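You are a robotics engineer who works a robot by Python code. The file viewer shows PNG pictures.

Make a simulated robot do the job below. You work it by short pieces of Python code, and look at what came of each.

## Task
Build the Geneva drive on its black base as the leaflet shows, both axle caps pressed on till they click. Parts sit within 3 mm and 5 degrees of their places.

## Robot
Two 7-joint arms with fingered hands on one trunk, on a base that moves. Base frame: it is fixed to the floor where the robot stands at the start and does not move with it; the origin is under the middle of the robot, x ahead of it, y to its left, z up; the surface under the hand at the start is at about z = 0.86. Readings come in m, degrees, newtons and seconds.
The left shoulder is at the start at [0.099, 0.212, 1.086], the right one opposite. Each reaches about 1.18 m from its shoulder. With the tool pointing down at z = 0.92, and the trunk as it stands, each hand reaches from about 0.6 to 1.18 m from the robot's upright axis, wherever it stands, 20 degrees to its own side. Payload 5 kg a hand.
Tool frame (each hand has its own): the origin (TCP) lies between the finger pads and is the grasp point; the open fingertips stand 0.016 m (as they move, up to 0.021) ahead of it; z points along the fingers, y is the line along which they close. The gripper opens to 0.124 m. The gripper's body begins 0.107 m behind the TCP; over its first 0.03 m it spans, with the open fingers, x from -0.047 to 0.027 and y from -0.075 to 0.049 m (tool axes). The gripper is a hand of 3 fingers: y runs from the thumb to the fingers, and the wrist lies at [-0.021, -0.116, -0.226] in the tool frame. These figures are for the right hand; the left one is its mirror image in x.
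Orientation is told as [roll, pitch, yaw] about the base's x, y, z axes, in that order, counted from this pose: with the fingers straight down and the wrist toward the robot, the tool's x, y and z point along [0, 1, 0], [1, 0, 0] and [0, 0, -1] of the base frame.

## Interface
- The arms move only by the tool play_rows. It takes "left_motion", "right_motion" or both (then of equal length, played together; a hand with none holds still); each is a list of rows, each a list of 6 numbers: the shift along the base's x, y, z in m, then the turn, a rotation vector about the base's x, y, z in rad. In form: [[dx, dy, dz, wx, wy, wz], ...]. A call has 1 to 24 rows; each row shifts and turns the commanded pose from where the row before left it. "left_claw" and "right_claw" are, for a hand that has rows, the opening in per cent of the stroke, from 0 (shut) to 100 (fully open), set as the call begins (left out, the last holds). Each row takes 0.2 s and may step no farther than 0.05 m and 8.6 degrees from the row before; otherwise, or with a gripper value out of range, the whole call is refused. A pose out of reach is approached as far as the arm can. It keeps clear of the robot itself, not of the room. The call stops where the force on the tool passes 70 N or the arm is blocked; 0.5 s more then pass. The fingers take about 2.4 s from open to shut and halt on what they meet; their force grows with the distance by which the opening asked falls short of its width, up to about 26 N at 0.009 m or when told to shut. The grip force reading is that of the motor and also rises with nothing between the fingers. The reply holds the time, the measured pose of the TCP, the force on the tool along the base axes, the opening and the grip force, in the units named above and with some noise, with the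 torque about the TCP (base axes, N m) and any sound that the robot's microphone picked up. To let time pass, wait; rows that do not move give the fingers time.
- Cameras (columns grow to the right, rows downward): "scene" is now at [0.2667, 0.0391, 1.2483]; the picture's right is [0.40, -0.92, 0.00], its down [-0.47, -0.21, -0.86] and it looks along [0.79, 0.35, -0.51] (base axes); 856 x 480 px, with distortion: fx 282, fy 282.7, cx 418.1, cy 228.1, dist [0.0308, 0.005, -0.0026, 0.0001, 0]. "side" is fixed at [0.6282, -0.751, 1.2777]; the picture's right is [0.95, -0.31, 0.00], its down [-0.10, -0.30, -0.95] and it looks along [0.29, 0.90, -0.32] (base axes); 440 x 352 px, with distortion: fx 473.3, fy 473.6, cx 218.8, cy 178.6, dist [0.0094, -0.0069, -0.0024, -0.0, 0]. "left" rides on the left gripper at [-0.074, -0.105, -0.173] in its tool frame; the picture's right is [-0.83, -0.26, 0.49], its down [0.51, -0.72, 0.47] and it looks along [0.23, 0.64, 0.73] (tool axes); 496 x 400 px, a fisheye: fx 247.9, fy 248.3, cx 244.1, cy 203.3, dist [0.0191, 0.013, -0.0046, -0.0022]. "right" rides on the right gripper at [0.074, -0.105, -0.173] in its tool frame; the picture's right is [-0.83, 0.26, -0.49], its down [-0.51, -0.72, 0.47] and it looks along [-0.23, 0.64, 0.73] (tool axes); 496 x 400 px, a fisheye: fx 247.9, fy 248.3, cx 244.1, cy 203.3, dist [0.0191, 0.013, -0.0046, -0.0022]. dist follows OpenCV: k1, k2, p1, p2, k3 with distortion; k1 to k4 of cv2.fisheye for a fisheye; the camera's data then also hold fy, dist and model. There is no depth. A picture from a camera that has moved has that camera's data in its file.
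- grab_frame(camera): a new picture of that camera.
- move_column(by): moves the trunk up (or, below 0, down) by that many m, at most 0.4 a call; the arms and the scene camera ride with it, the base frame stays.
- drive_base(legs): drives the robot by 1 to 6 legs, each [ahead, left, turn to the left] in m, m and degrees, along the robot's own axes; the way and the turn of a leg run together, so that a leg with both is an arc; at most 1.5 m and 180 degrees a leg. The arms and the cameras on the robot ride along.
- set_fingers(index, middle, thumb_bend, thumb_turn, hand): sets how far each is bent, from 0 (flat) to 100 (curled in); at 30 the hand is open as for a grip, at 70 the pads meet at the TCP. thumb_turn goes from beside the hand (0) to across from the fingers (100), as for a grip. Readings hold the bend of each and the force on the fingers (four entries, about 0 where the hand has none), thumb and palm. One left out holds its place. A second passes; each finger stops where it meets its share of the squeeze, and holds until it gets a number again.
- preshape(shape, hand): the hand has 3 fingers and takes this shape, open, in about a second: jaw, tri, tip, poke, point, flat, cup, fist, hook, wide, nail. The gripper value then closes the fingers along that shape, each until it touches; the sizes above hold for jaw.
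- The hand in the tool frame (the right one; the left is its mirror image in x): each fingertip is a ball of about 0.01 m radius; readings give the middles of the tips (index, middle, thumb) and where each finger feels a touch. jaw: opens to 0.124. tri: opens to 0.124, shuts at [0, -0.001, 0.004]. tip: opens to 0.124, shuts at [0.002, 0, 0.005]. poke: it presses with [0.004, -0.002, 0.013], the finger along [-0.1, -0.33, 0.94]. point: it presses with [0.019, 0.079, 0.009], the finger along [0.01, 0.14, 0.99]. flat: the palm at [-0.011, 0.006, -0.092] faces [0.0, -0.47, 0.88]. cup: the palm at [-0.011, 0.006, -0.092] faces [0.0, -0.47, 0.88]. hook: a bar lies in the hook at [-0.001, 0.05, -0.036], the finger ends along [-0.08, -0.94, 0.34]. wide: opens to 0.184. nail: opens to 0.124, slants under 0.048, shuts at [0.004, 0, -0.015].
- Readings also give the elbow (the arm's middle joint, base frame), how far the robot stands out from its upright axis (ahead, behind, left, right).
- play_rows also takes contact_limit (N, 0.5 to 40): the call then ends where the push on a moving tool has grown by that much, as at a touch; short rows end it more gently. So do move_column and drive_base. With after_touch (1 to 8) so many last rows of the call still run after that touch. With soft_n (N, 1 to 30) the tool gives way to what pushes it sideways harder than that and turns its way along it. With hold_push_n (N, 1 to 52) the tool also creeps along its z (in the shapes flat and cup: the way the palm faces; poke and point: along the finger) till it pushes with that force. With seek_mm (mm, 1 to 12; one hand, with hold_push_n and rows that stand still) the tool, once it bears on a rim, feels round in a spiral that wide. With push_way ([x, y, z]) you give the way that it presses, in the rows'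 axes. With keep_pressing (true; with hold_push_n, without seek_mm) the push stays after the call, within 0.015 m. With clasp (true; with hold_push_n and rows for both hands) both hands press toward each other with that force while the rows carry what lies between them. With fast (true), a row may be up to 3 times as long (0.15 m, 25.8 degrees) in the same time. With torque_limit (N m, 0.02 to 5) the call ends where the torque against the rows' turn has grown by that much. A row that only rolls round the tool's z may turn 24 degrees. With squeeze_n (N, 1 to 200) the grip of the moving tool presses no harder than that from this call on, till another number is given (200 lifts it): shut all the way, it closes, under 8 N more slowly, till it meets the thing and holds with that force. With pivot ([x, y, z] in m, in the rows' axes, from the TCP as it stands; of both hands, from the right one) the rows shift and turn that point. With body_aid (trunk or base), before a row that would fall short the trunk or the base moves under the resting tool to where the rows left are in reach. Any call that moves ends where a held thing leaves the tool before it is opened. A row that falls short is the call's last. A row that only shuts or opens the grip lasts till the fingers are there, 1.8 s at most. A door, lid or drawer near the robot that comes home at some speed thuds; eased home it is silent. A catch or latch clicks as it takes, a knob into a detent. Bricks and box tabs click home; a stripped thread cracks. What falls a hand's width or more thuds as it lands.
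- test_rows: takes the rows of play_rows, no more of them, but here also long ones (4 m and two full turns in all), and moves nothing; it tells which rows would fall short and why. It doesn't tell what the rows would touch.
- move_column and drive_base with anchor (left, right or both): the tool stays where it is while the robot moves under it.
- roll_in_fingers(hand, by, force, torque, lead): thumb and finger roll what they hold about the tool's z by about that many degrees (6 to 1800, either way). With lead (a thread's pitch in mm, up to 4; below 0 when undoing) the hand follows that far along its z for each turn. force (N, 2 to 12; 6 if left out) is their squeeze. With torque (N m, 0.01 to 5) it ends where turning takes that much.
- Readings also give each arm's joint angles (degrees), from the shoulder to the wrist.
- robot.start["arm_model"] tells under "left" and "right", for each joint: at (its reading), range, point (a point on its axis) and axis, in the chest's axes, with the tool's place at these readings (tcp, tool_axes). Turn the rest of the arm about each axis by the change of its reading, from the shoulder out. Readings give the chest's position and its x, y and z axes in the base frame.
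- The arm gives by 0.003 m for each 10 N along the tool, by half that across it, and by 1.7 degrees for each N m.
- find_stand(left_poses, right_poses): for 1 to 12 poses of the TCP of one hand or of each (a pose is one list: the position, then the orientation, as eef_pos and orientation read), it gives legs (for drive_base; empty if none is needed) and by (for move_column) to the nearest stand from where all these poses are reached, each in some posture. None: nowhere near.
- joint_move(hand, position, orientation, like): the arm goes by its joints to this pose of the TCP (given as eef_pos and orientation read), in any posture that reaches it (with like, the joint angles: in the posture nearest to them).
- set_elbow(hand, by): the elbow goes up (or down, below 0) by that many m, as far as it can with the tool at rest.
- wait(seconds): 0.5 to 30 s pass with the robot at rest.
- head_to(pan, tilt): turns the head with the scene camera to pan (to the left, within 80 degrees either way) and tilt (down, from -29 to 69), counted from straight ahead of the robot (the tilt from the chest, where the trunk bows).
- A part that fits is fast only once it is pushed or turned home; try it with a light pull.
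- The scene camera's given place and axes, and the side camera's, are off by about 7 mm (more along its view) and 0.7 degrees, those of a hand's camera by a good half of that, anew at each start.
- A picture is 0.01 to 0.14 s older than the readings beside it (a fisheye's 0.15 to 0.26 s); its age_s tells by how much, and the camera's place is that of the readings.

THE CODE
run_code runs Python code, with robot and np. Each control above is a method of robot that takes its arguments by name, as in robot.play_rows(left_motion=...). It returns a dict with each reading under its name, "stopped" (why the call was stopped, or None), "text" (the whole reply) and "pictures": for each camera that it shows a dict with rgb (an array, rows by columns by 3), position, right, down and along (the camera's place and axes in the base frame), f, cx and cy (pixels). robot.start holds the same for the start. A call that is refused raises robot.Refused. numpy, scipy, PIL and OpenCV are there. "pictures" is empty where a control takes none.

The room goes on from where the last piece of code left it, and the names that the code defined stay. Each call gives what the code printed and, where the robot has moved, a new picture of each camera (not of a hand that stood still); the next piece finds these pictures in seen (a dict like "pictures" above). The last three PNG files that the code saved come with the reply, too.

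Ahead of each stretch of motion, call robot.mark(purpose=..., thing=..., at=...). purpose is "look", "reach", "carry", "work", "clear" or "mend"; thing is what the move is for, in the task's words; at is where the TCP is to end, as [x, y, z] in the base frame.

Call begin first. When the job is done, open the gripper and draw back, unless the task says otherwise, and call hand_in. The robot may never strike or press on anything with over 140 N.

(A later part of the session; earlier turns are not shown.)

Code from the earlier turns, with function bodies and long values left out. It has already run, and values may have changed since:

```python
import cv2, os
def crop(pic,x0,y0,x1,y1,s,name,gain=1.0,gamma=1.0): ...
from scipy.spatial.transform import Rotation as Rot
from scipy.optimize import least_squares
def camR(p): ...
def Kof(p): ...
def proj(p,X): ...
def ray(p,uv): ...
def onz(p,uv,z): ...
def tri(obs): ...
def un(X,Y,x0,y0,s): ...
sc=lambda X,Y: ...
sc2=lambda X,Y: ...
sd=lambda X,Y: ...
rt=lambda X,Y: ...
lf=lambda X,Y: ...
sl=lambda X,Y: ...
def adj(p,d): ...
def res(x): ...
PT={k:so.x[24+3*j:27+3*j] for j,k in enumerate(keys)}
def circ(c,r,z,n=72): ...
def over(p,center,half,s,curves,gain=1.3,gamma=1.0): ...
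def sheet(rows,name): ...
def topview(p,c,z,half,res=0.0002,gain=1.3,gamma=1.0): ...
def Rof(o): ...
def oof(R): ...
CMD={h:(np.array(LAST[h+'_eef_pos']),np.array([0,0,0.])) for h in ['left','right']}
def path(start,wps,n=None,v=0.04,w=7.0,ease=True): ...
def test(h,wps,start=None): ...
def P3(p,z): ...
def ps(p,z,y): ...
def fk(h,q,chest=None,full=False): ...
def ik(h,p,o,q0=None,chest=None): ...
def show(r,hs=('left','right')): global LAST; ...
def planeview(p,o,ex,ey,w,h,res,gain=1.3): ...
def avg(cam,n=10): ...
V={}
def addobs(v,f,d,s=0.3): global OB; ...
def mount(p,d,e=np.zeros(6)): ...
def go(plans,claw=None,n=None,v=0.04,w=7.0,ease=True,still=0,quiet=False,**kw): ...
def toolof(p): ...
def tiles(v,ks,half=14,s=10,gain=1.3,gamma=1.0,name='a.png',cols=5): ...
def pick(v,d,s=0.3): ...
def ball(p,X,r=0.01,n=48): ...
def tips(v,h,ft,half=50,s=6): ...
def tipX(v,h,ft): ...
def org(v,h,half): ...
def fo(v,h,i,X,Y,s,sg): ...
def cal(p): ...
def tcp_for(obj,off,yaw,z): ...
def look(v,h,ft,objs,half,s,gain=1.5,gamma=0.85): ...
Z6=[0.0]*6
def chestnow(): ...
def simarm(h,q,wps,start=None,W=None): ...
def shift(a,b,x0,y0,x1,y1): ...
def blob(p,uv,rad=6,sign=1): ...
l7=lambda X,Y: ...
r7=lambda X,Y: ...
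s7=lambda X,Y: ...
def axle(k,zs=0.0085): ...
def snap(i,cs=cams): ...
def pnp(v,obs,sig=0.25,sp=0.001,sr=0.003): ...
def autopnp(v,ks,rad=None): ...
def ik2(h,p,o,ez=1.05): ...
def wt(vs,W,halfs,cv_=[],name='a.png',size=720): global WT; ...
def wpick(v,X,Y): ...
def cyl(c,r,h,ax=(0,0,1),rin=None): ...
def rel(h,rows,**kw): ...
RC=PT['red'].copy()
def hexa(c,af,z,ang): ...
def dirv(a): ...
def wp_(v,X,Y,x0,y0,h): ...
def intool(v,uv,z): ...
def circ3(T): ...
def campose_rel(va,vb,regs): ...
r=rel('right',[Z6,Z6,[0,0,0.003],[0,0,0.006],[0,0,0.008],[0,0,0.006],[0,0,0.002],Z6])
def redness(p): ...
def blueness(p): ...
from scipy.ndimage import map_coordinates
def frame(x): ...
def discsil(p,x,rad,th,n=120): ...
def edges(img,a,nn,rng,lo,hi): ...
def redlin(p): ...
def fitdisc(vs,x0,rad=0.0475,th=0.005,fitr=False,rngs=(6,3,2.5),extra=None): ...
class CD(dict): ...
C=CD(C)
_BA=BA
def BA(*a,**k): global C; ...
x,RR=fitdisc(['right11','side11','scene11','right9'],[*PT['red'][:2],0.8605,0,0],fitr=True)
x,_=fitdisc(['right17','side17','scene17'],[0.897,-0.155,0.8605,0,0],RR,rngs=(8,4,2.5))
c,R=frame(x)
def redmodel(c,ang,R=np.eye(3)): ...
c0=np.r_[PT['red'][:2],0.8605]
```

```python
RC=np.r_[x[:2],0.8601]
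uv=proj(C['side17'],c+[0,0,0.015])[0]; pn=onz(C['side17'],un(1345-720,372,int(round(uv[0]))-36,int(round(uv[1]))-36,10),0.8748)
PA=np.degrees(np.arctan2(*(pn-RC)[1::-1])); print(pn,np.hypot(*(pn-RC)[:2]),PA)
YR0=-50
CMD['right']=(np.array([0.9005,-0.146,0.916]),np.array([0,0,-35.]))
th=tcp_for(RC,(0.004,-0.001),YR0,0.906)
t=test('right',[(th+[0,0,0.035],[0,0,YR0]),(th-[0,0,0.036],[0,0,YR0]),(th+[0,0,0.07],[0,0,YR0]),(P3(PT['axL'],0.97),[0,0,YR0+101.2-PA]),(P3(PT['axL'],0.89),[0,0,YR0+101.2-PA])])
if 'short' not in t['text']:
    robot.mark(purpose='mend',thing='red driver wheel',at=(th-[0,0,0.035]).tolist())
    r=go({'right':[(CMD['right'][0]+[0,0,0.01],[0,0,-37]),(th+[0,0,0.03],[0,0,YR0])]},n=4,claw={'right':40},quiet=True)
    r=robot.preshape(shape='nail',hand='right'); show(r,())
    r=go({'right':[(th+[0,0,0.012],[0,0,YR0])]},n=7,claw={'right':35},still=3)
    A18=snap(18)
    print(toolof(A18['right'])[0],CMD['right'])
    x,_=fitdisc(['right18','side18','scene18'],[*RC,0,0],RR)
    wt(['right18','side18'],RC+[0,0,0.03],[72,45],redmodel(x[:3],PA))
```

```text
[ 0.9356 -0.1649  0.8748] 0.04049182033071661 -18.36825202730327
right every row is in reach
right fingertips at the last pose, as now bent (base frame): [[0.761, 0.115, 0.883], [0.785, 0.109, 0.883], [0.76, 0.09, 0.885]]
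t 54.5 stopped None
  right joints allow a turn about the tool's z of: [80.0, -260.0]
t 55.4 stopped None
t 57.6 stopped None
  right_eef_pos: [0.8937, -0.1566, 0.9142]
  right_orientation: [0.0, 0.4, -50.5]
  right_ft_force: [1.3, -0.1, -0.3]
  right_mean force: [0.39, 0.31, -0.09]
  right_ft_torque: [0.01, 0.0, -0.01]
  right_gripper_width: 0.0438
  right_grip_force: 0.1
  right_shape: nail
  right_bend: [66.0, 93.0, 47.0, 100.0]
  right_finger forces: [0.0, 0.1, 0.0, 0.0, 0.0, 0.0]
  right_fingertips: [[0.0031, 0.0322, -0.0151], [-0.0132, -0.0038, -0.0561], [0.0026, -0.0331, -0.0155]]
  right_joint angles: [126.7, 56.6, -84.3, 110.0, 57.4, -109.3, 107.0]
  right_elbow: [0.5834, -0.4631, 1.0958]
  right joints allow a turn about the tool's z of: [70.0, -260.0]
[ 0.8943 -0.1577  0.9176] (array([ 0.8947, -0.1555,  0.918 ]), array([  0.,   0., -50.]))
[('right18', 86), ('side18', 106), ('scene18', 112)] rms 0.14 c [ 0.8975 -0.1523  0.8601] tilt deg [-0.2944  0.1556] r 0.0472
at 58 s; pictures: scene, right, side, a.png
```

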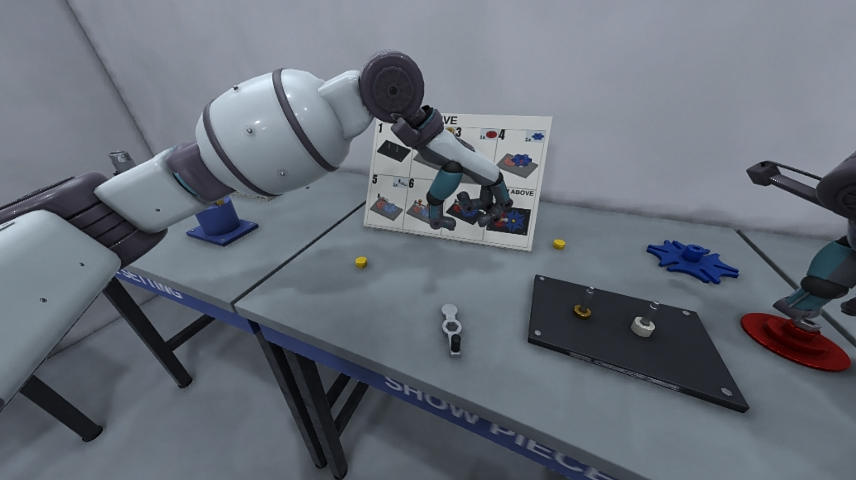

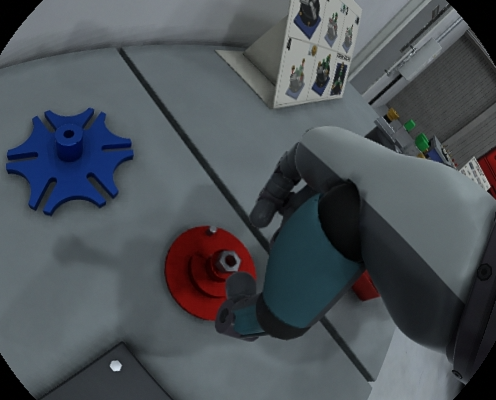

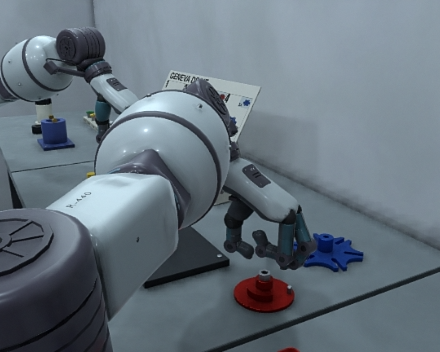

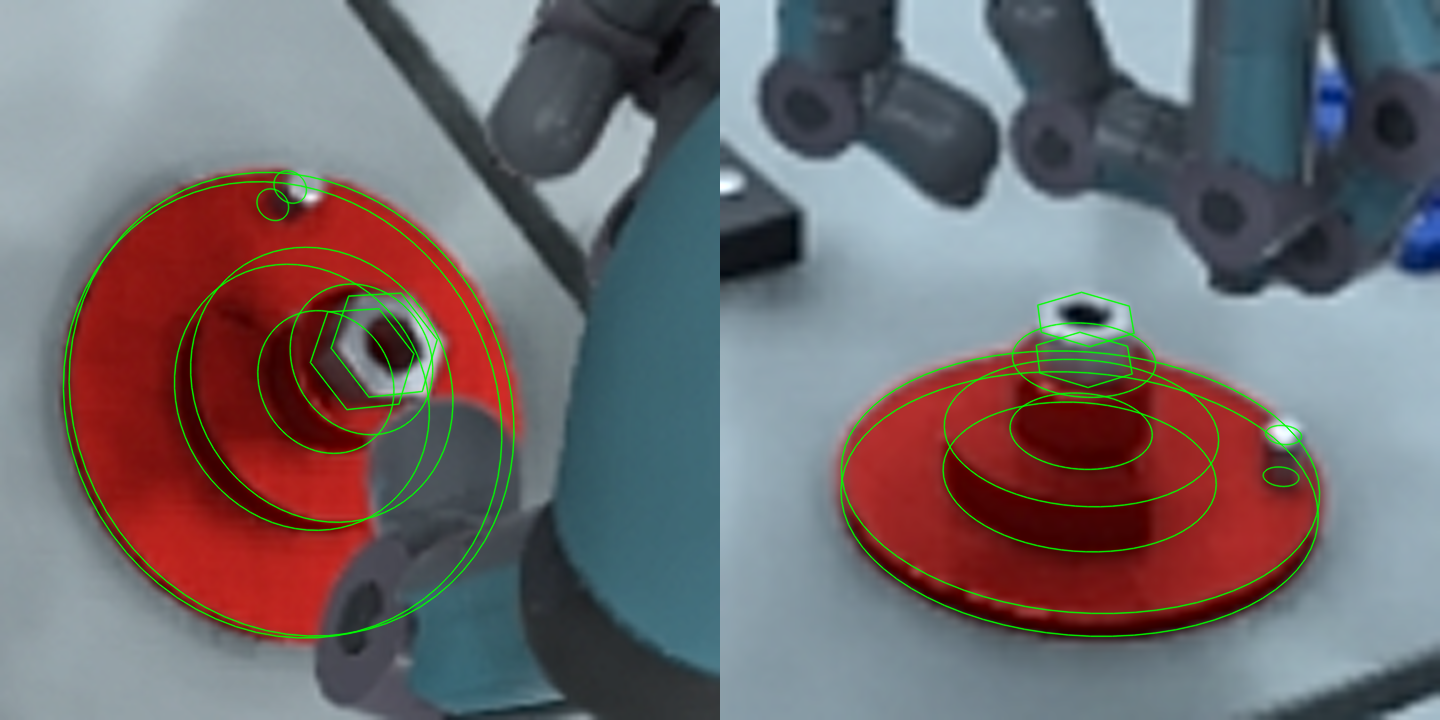

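```python
hub=intool('right18',wpick('right18',392,342),0.9002); print(hub)
pn=onz(C['right18'],wpick('right18',304,189),0.8748); hx=onz(C['right18'],wpick('right18',392,342),0.9002); PA=np.degrees(np.arctan2(*(pn-hx)[1::-1])); print(PA,np.hypot(*(pn-hx)[:2]))
Rt=Rof([0,0,YR0]); d=Rt@np.array([hub[0]-0.0025,hub[1]-0.0,0]); print(d)
dz=-(hub[2]+0.024+0.005)   # lock top to the nails' underside
print(dz)
rows=[d*0.35+[0,0,-0.004],d*0.35+[0,0,-0.005],d*0.3+[0,0,-0.005]]+[[0,0,-0.005]]*4+[[0,0,-0.003],[0,0,dz+0.037+0.003]]+[Z6]
print(np.sum([np.array(q[:3]) for q in rows],0))
r=rel('right',rows,contact_limit=3)
A19=snap(19)
wt(['right19','side19'],RC+[0,0,0.03],[60,45],[])
```

```text
[ 0.0048 -0.0013  0.0175]
-20.636104886280965 0.0392260942610819
[0.0009 0.0024 0.    ]
-0.046459759616370104
[ 0.0009  0.0024 -0.0435]
t 59.9 stopped None
  right_eef_pos: [0.8953, -0.1546, 0.8718]
  right_orientation: [-0.1, 0.4, -50.5]
  right_ft_force: [-0.1, 0.1, 0.6]
  right_ft_torque: [0.02, -0.02, 0.02]
  right_gripper_width: 0.0438
  right_grip_force: 0.0
  right_shape: nail
  right_bend: [66.0, 93.0, 47.0, 100.0]
  right_finger forces: [0.0, 0.2, 0.1, 0.0, 0.0, 0.0]
  right_fingertips: [[0.0031, 0.0322, -0.0151], [-0.0132, -0.0038, -0.0561], [0.0026, -0.0331, -0.0155]]
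  right_joint angles: [123.4, 56.4, -86.0, 109.9, 54.9, -106.5, 109.0]
  right_elbow: [0.5818, -0.4596, 1.0796]
  right joints allow a turn about the tool's z of: [70.0, -270.0]
at 60 s; pictures: scene, right, side, a.png
```

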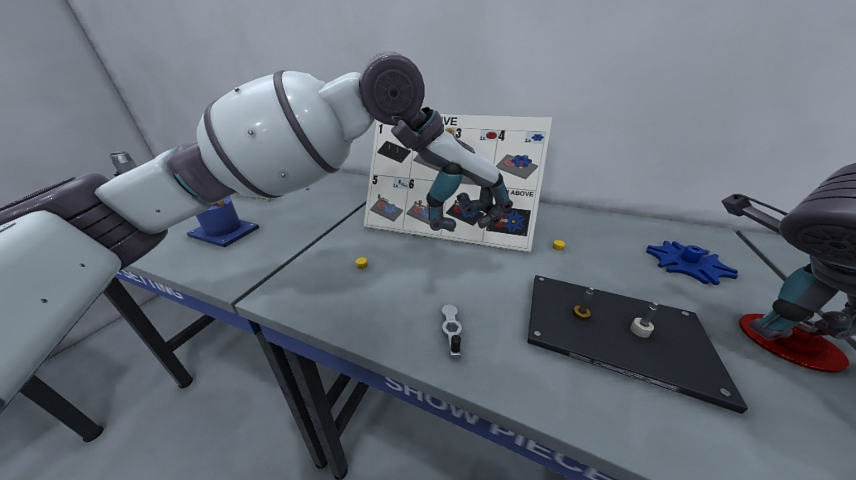

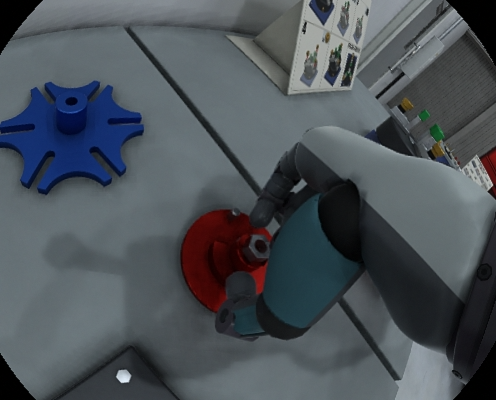

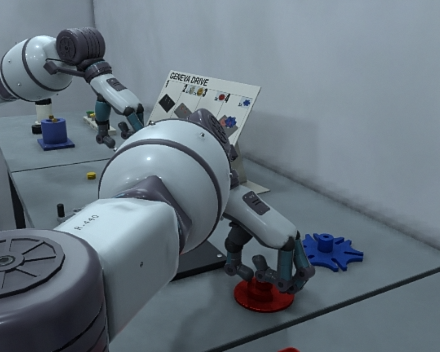

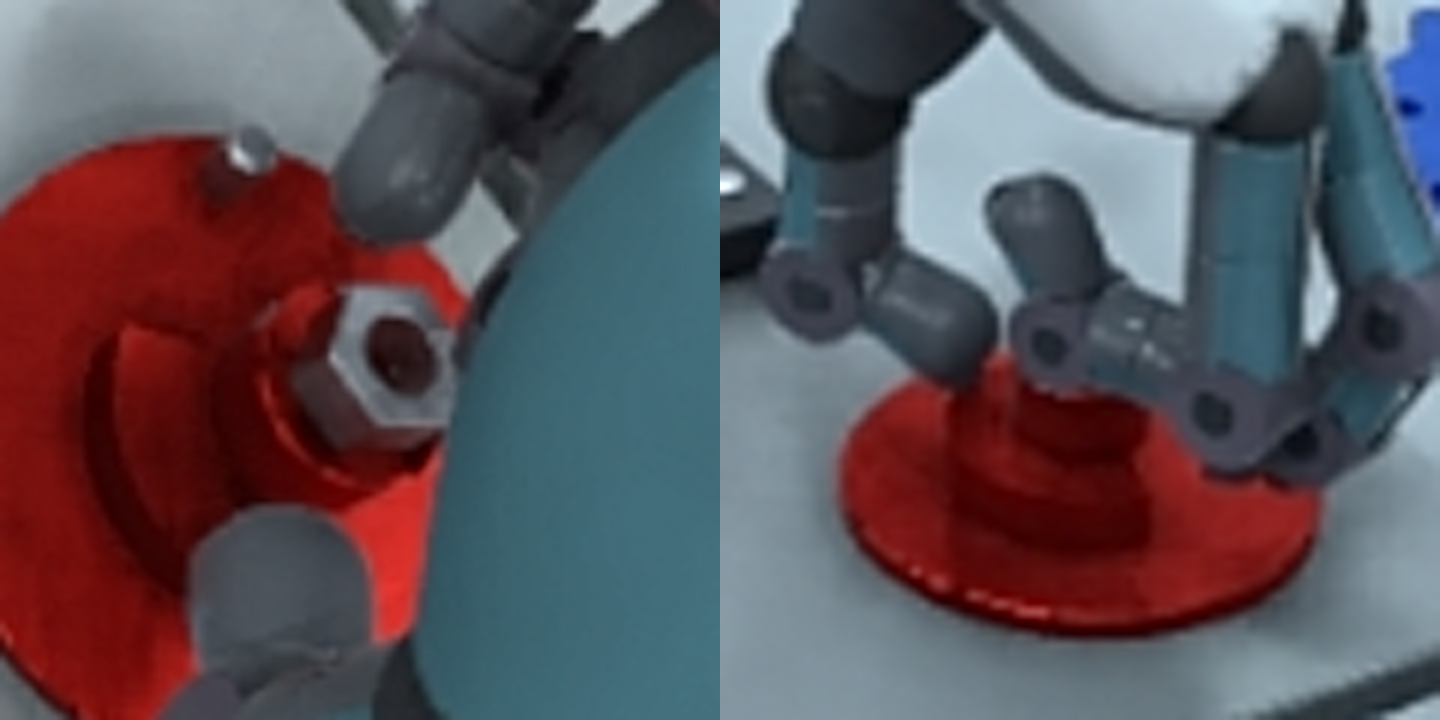

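```python
hub=intool('right19',wpick('right19',397,355),0.9002); print(hub, toolof(A19['right'])[0])
r=rel('right',[Z6]*3,hold_push_n=1.5)
A20=snap(20,['right','side'])
wt(['right20','side20'],RC+[0,0,0.03],[60,45],[])
```

```text
[ 0.0027 -0.0037 -0.0279] [ 0.8961 -0.1537  0.8723]
t 60.8 stopped None
  right_eef_pos: [0.8964, -0.1554, 0.8705]
  right_orientation: [0.0, 0.4, -50.5]
  right_ft_force: [-0.5, -0.3, 2.5]
  right_mean force: [-0.2, 0.04, 0.68]
  right_ft_torque: [0.02, 0.01, 0.01]
  right_gripper_width: 0.0439
  right_grip_force: 0.0
  right_shape: nail
  right_bend: [66.0, 93.0, 47.0, 100.0]
  right_finger forces: [0.1, 1.9, 0.0, 0.1, 0.0, 0.1]
  right_fingertips: [[0.0031, 0.0322, -0.0151], [-0.0128, -0.0037, -0.057], [0.0026, -0.0331, -0.0155]]
  right_touch: [-, [-0.0057, 0.0018, -0.0299], -]
  right_joint angles: [123.3, 56.4, -85.9, 109.9, 54.8, -106.4, 109.1]
  right_elbow: [0.5823, -0.4625, 1.0803]
  right joints allow a turn about the tool's z of: [70.0, -270.0]
at 61 s; pictures: scene, side, a.png
```

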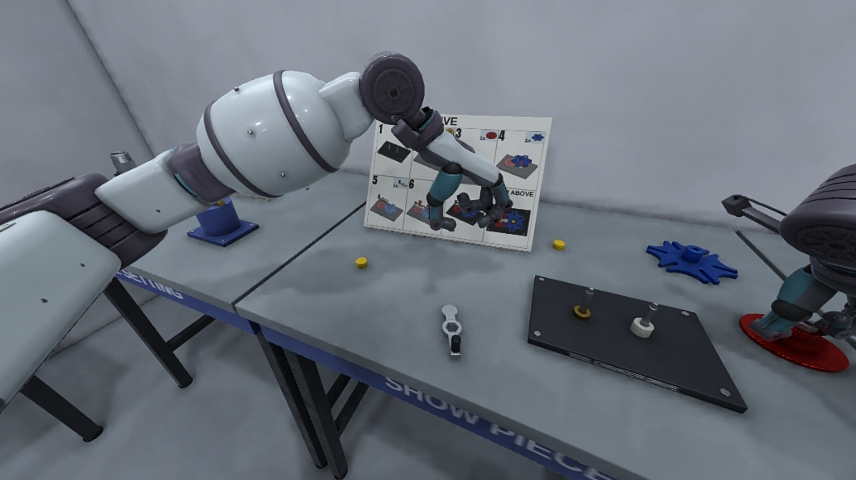

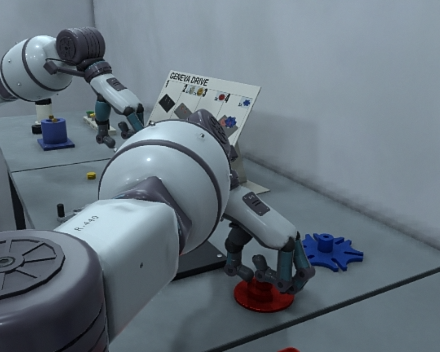

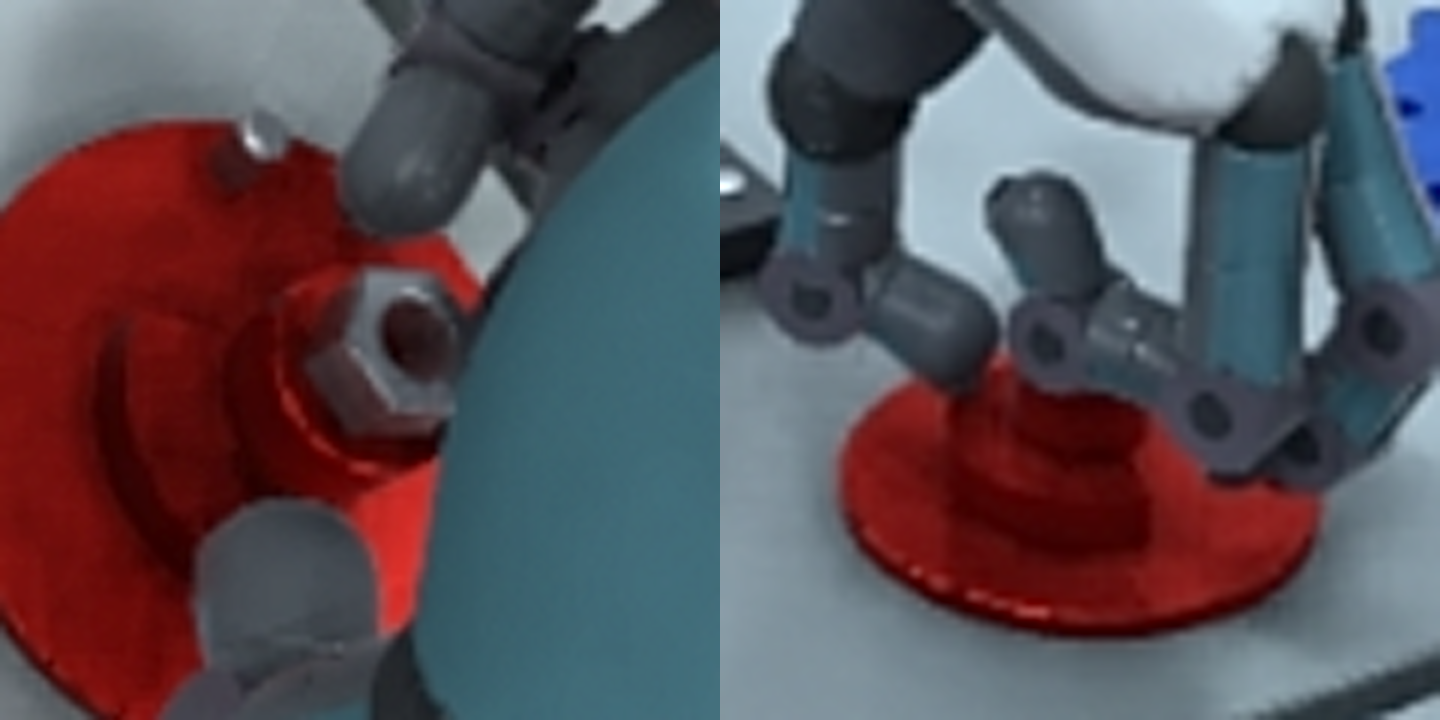

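```python
print(intool('right20',wpick('right20',415,339),0.9002))
robot.mark(purpose='reach',thing='red driver wheel',at=[0.896,-0.155,0.871])
r=rel('right',[Z6]*8,right_claw=0,squeeze_n=12)
A21=snap(21)
wt(['right21','side21'],RC+[0,0,0.03],[60,45],[])
```

```text
[ 0.0014 -0.0015 -0.0277]
t 63.8 stopped None
  right_eef_pos: [0.8964, -0.155, 0.8701]
  right_orientation: [0.0, 0.3, -50.5]
  right_ft_force: [-0.1, 1.1, 1.6]
  right_mean force: [-0.38, -0.27, 1.25]
  right_ft_torque: [-0.03, 0.0, -0.02]
  right_gripper_width: 0.0223
  right_grip_force: 5.3
  right_shape: nail
  right_bend: [72.0, 100.0, 50.0, 100.0]
  right_finger forces: [4.7, 0.0, 0.0, 0.1, 5.7, 0.1]
  right_fingertips: [[0.005, 0.02, -0.0144], [-0.0127, -0.003, -0.0693], [0.0028, -0.0241, -0.0172]]
  right_touch: [[0.0039, 0.0133, -0.0133], -, [0.0033, -0.015, -0.0158]]
  right_joint angles: [123.3, 56.4, -86.0, 109.9, 54.8, -106.4, 109.1]
  right_elbow: [0.581, -0.4605, 1.0815]
  right joints allow a turn about the tool's z of: [70.0, -270.0]
at 64 s; pictures: scene, right, side, a.png
```

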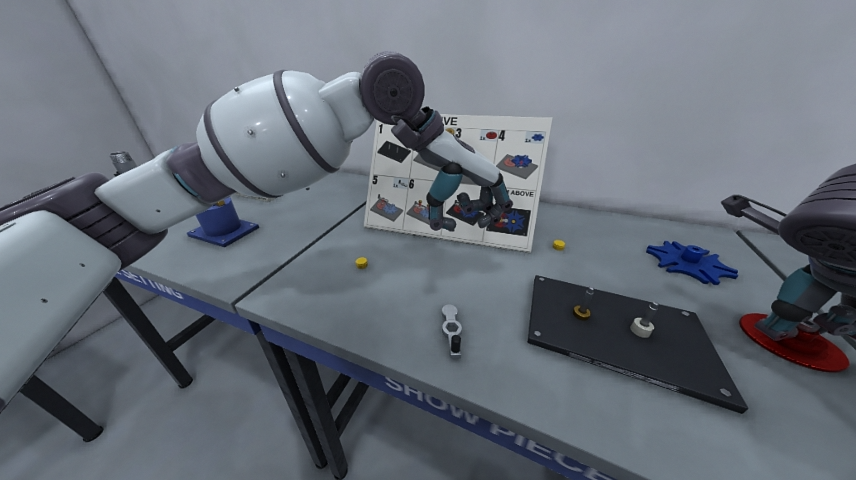

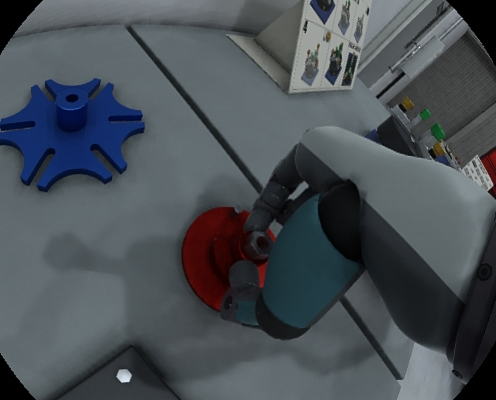

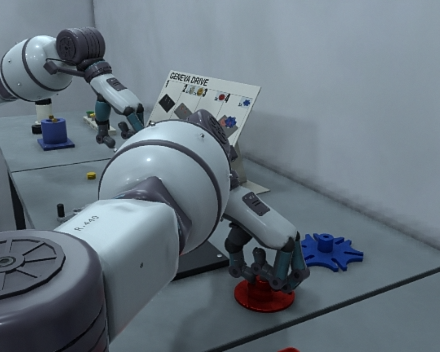

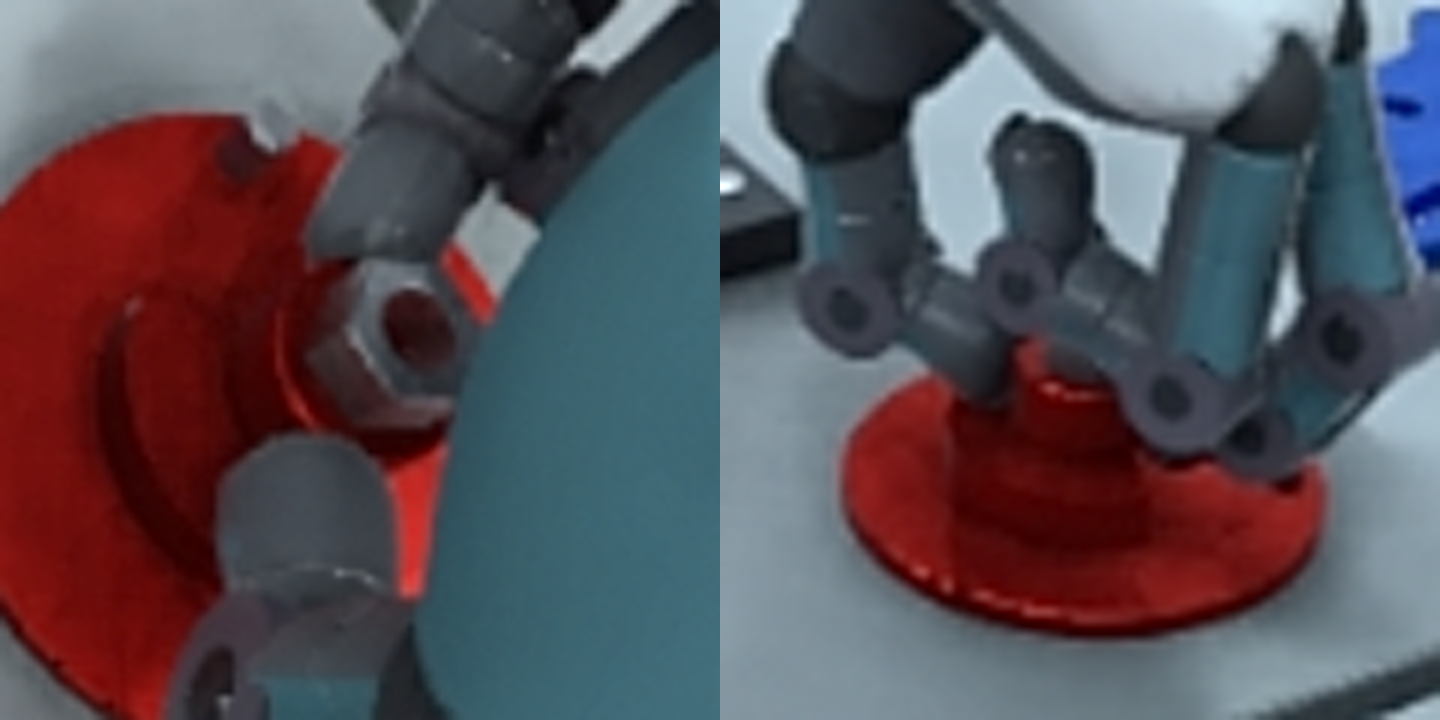

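```python
robot.mark(purpose='carry',thing='red driver wheel',at=[0.7655,0.1046,0.891])
r=rel('right',[Z6,Z6,[0,0,0.003],[0,0,0.006],[0,0,0.008],[0,0,0.006],[0,0,0.002]])
A22=snap(22)
x,_=fitdisc(['right22','side22','scene22'],[0.8975,-0.1523,0.885,0,0],RR,rngs=(8,4,2.5))
c,R=frame(x)
wt(['right22','side22'],c+[0,0,0.03],[72,45],redmodel(c,PA,R))
```

```text
t 65.7 stopped None
  right_eef_pos: [0.8961, -0.1551, 0.8963]
  right_orientation: [0.0, 0.4, -50.5]
  right_ft_force: [0.6, 0.2, -2.1]
  right_ft_torque: [0.01, 0.0, 0.01]
  right_gripper_width: 0.0216
  right_grip_force: 11.6
  right_shape: nail
  right_bend: [72.0, 100.0, 50.0, 100.0]
  right_finger forces: [8.9, 0.0, 0.0, 0.0, 9.1, 0.0]
  right_fingertips: [[0.0047, 0.0188, -0.0138], [-0.0134, -0.0028, -0.0701], [0.0017, -0.0235, -0.0157]]
  right_touch: [[0.0025, 0.0119, -0.0128], -, [0.0033, -0.015, -0.0158]]
  right_joint angles: [124.5, 56.3, -84.4, 109.8, 56.0, -108.2, 107.8]
  right_elbow: [0.5845, -0.4601, 1.0889]
  right joints allow a turn about the tool's z of: [70.0, -260.0]
[('right22', 61), ('side22', 83), ('scene22', 88)] rms 0.24 c [ 0.8978 -0.1526  0.8838] tilt deg [ 0.8666 -0.0061] r 0.0472
at 66 s; pictures: scene, right, side, a.png
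```

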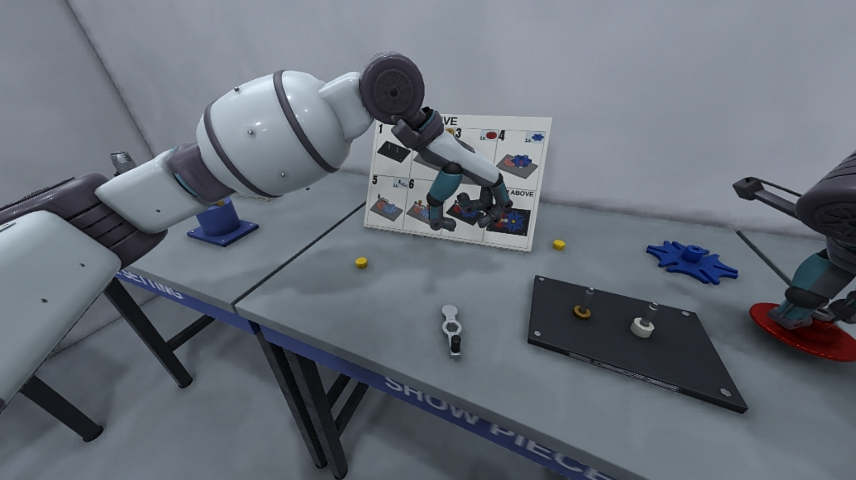

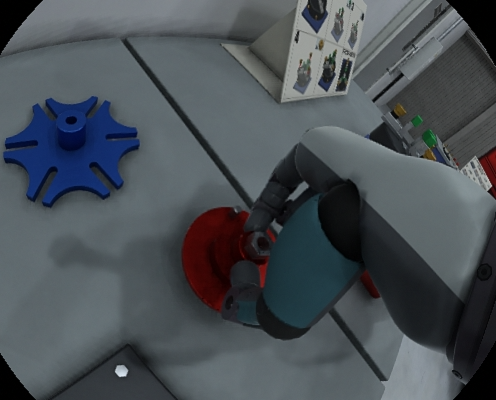

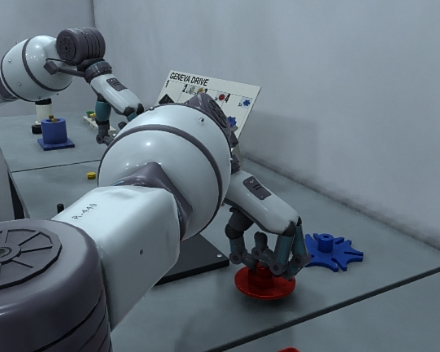

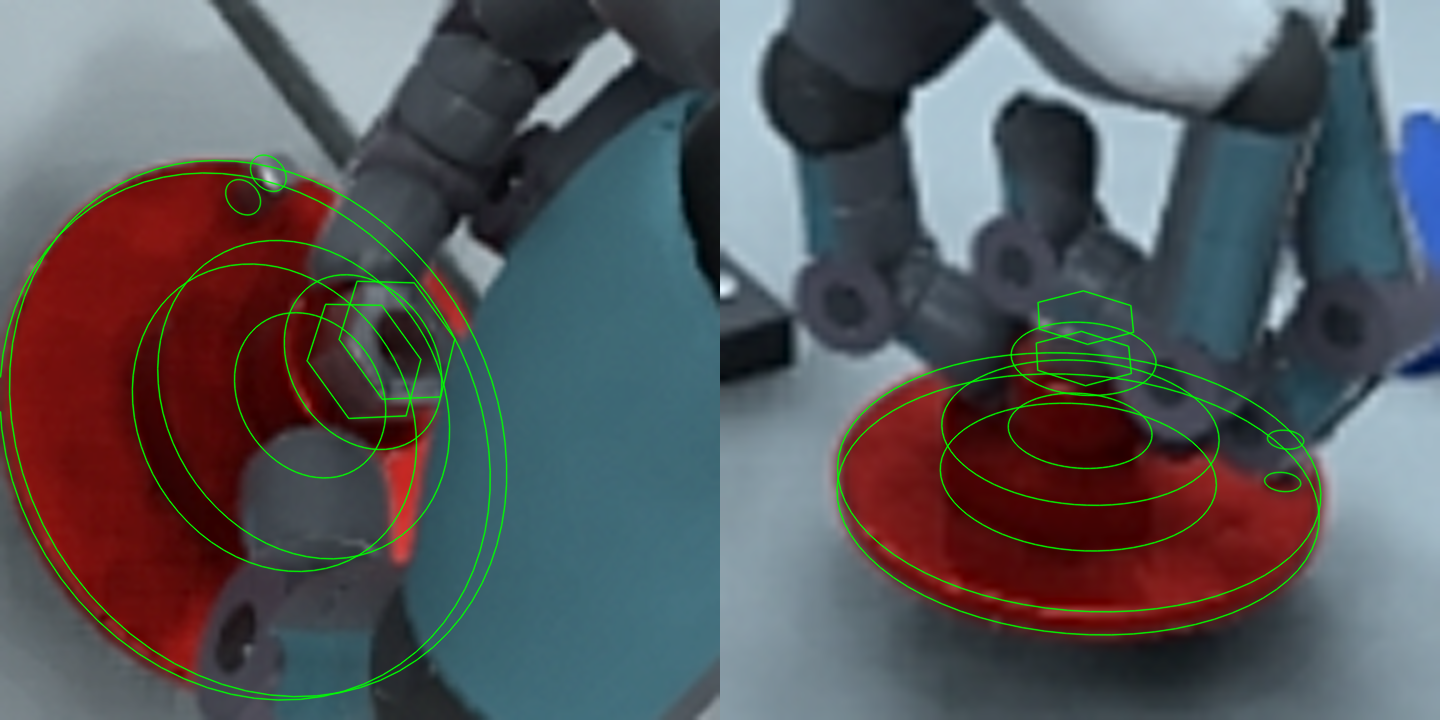

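```python
CMD['right']=(np.array([0.8962,-0.1545,0.8955]),np.array([0,0,YR0]))
YR1=71.4
th=tcp_for(PT['axL'],(0.003,-0.0015),YR1,0.958)
r=go({'right':[(np.array([0.89,-0.14,0.962]),[0,0,-35]),(np.array([0.80,0.045,0.98]),[0,0,52]),(th+[0.002,-0.004,0.012],[0,0,YR1-1]),(th,[0,0,YR1])]},w=7.5,still=3)
A23=snap(23)
print(CMD['right'],toolof(A23['right'])[0])
tiles('right23',['sFL','sFR','sNL','sNR','axR','crankhole','cap1'],name='a.png',gain=1.6)
tiles('left23',['sFL','sFR','sNL','sNR','axL','axR','crankhole'],name='b.png',gain=1.6)
tiles('scene23',['sFL','sFR','sNL','sNR','axL','axR','crankhole'],name='c.png',gain=1.6)
```

```text
t 70.7 stopped None
  right_eef_pos: [0.7692, 0.105, 0.9593]
  right_orientation: [0.0, 0.1, 71.1]
  right_ft_force: [-0.4, 0.9, -1.6]
  right_mean force: [0.07, -0.21, -2.07]
  right_ft_torque: [0.02, -0.01, 0.0]
  right_gripper_width: 0.0209
  right_grip_force: 12.0
  right_shape: nail
  right_bend: [73.0, 100.0, 50.0, 100.0]
  right_finger forces: [11.5, 0.0, 0.0, 0.0, 11.7, 0.0]
  right_fingertips: [[0.0047, 0.0188, -0.0138], [-0.0134, -0.0028, -0.0701], [0.0031, -0.0233, -0.017]]
  right_touch: [[0.0035, 0.012, -0.0131], -, [0.0031, -0.0151, -0.0163]]
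  right_joint angles: [124.5, 50.1, -76.0, 115.1, 91.4, -65.4, 5.5]
  right_elbow: [0.6168, -0.42, 1.0904]
  right joints allow a turn about the tool's z of: [180.0, -180.0]
(array([0.7688, 0.1051, 0.958 ]), array([ 0. ,  0. , 71.4])) [0.7693 0.1037 0.9609]
at 71 s; pictures: scene, right, side, a.png, b.png, c.png
```

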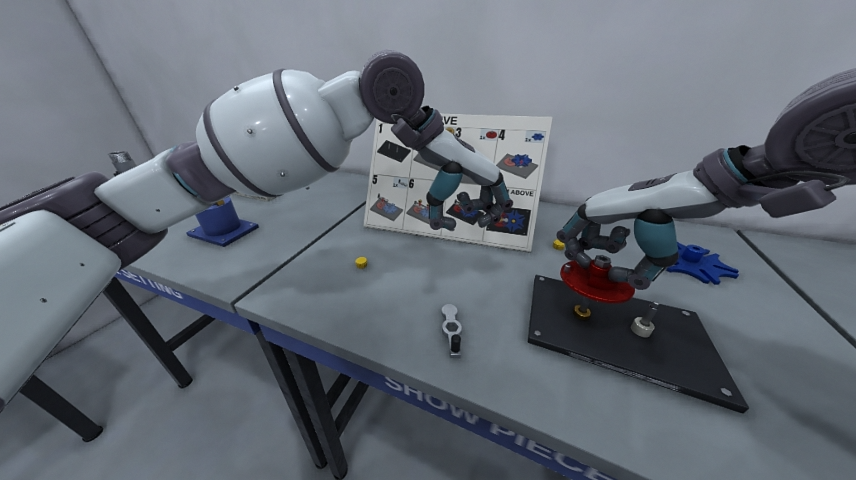

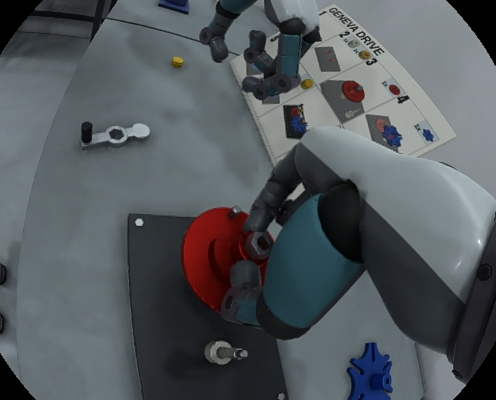

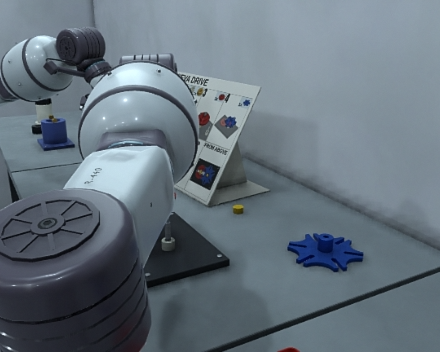

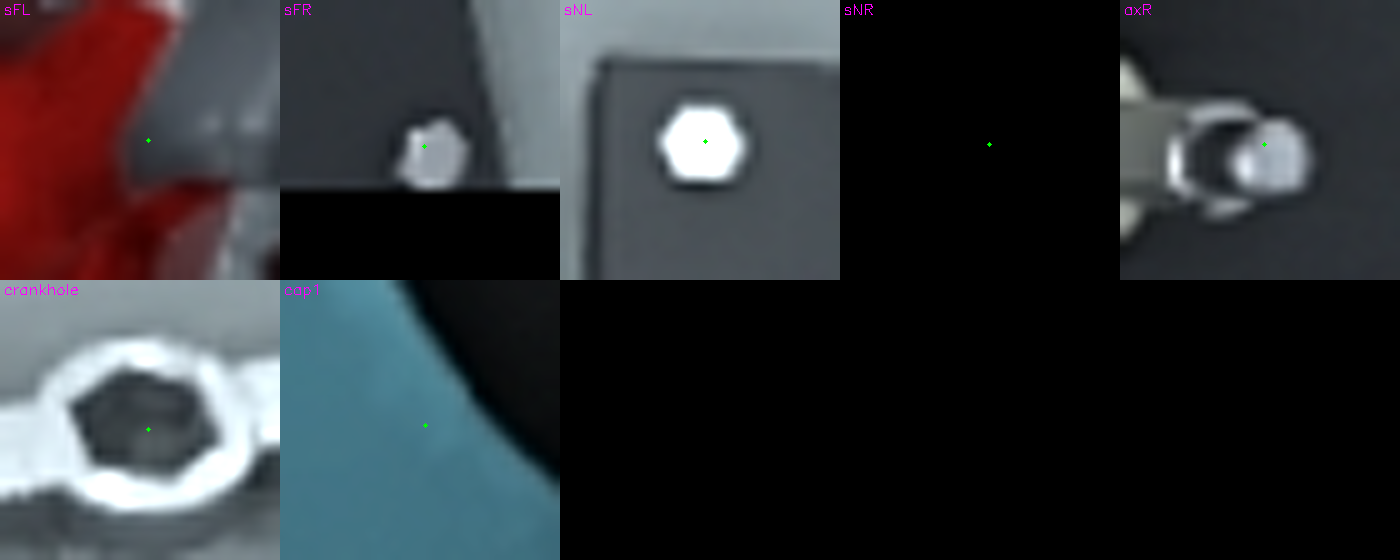

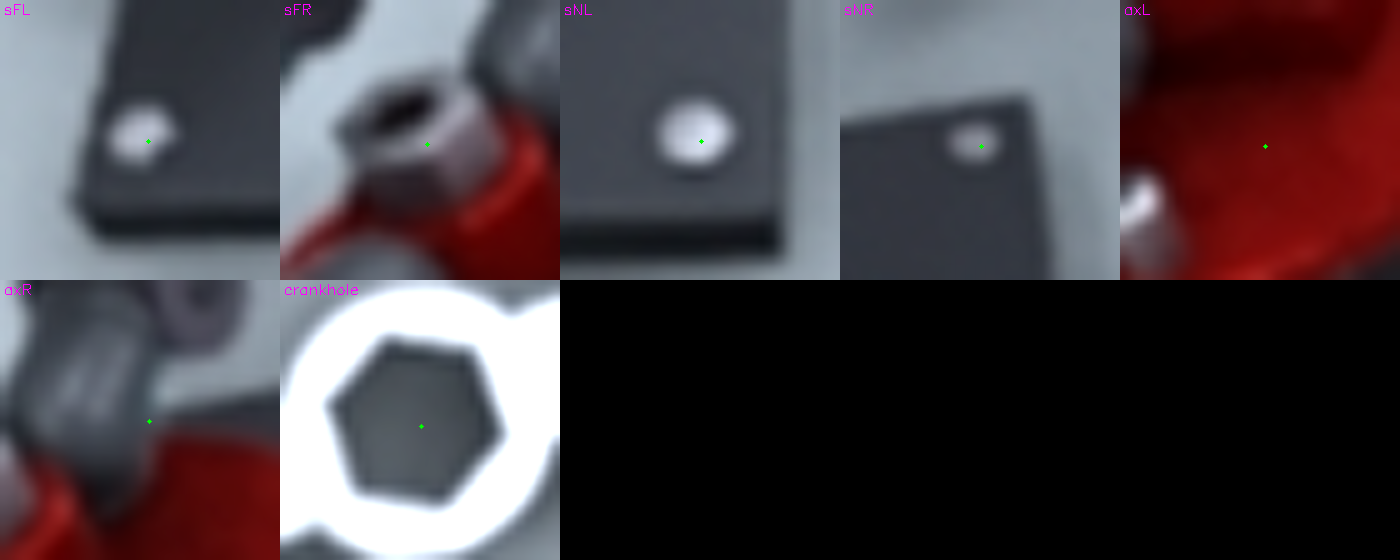

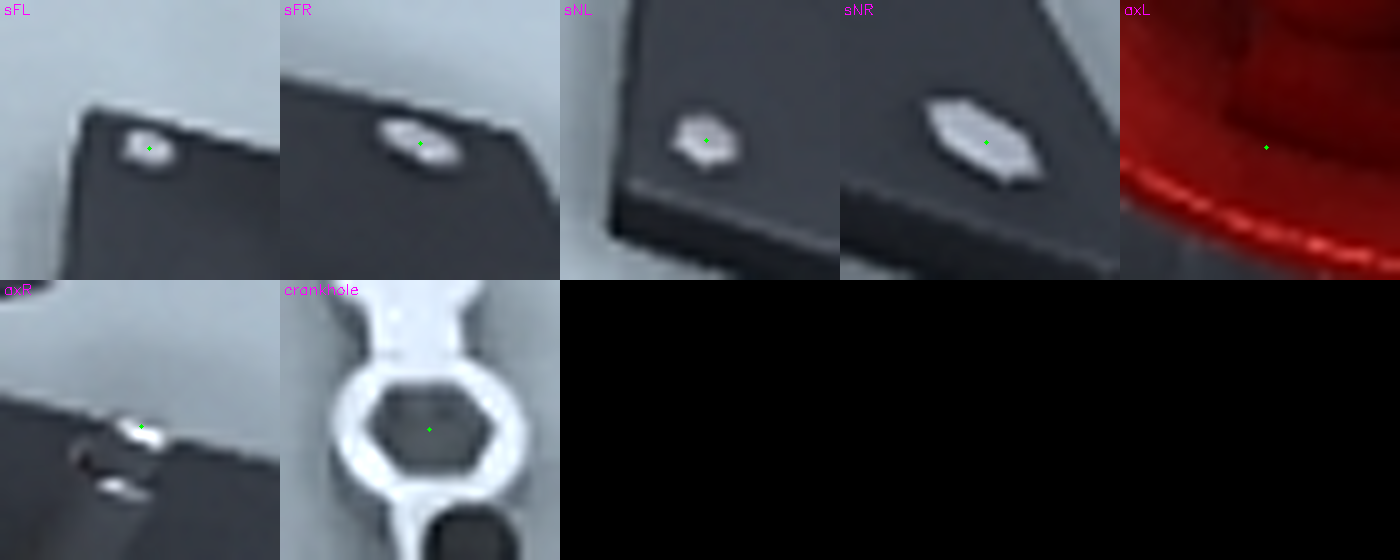

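```python
pick('right23',dict(sFR=(434,154),sNL=(702,144),axR=(1274,155),crankhole=(145,423)),0.25)
pick('left23',dict(sFL=(140,134),sNL=(696,133),sNR=(974,143),crankhole=(416,421)),0.25)
pick('scene23',dict(sFL=(148,148),sFR=(420,141),sNL=(706,140),sNR=(984,140),axR=(141,428),crankhole=(431,429)),0.25)
BA(['axL','axR'],foc=0.002)
x,_=fitdisc(['right23','left23','scene23'],[*PT['axL'][:2],0.948,0,0],RR,rngs=(8,4,2.5))
c,R=frame(x); print('off',c-PT['axL'],'top',c+R[:,2]*0.04-PT['axL'])
wt(['right23','left23','scene23'],c+[0,0,0.02],[72,40,45],redmodel(c,101.2,R))
wt(['right23','left23','scene23'],c+[0,0,0.02],[72,40,45],[],name='b.png')
```

```text
cost 119.4 dof 356 focal [-0.0013  0.     -0.     -0.0008] [0.0013 0.0019 0.0015 0.0015]
scene [-0.0031  0.0018  0.0068  0.0073  0.0001 -0.0153]
side [ 0.0033 -0.0007 -0.0006  0.0073  0.0033  0.0057]
left [-0.0024 -0.0033 -0.001   0.0102  0.0004  0.0029]
right [0.0028 0.0011 0.0127 0.002  0.0023 0.0005]
axL [0.7657 0.1045 0.9331] [0.5 0.4 0.7]
axR [0.7814 0.0259 0.9334] [0.5 0.4 0.7]
view err {'left2': [0.2, -0.0, 2.1, -3.8, -4.4, 2.8]}
[('right23', 58), ('left23', 78), ('scene23', 80)] rms 0.25 c [0.7657 0.1041 0.945 ] tilt deg [0.2024 5.4701] r 0.0472
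off [-0.     -0.0004  0.0119] top [ 0.0038 -0.0006  0.0517]
at 71 s; pictures: a.png, b.png
```

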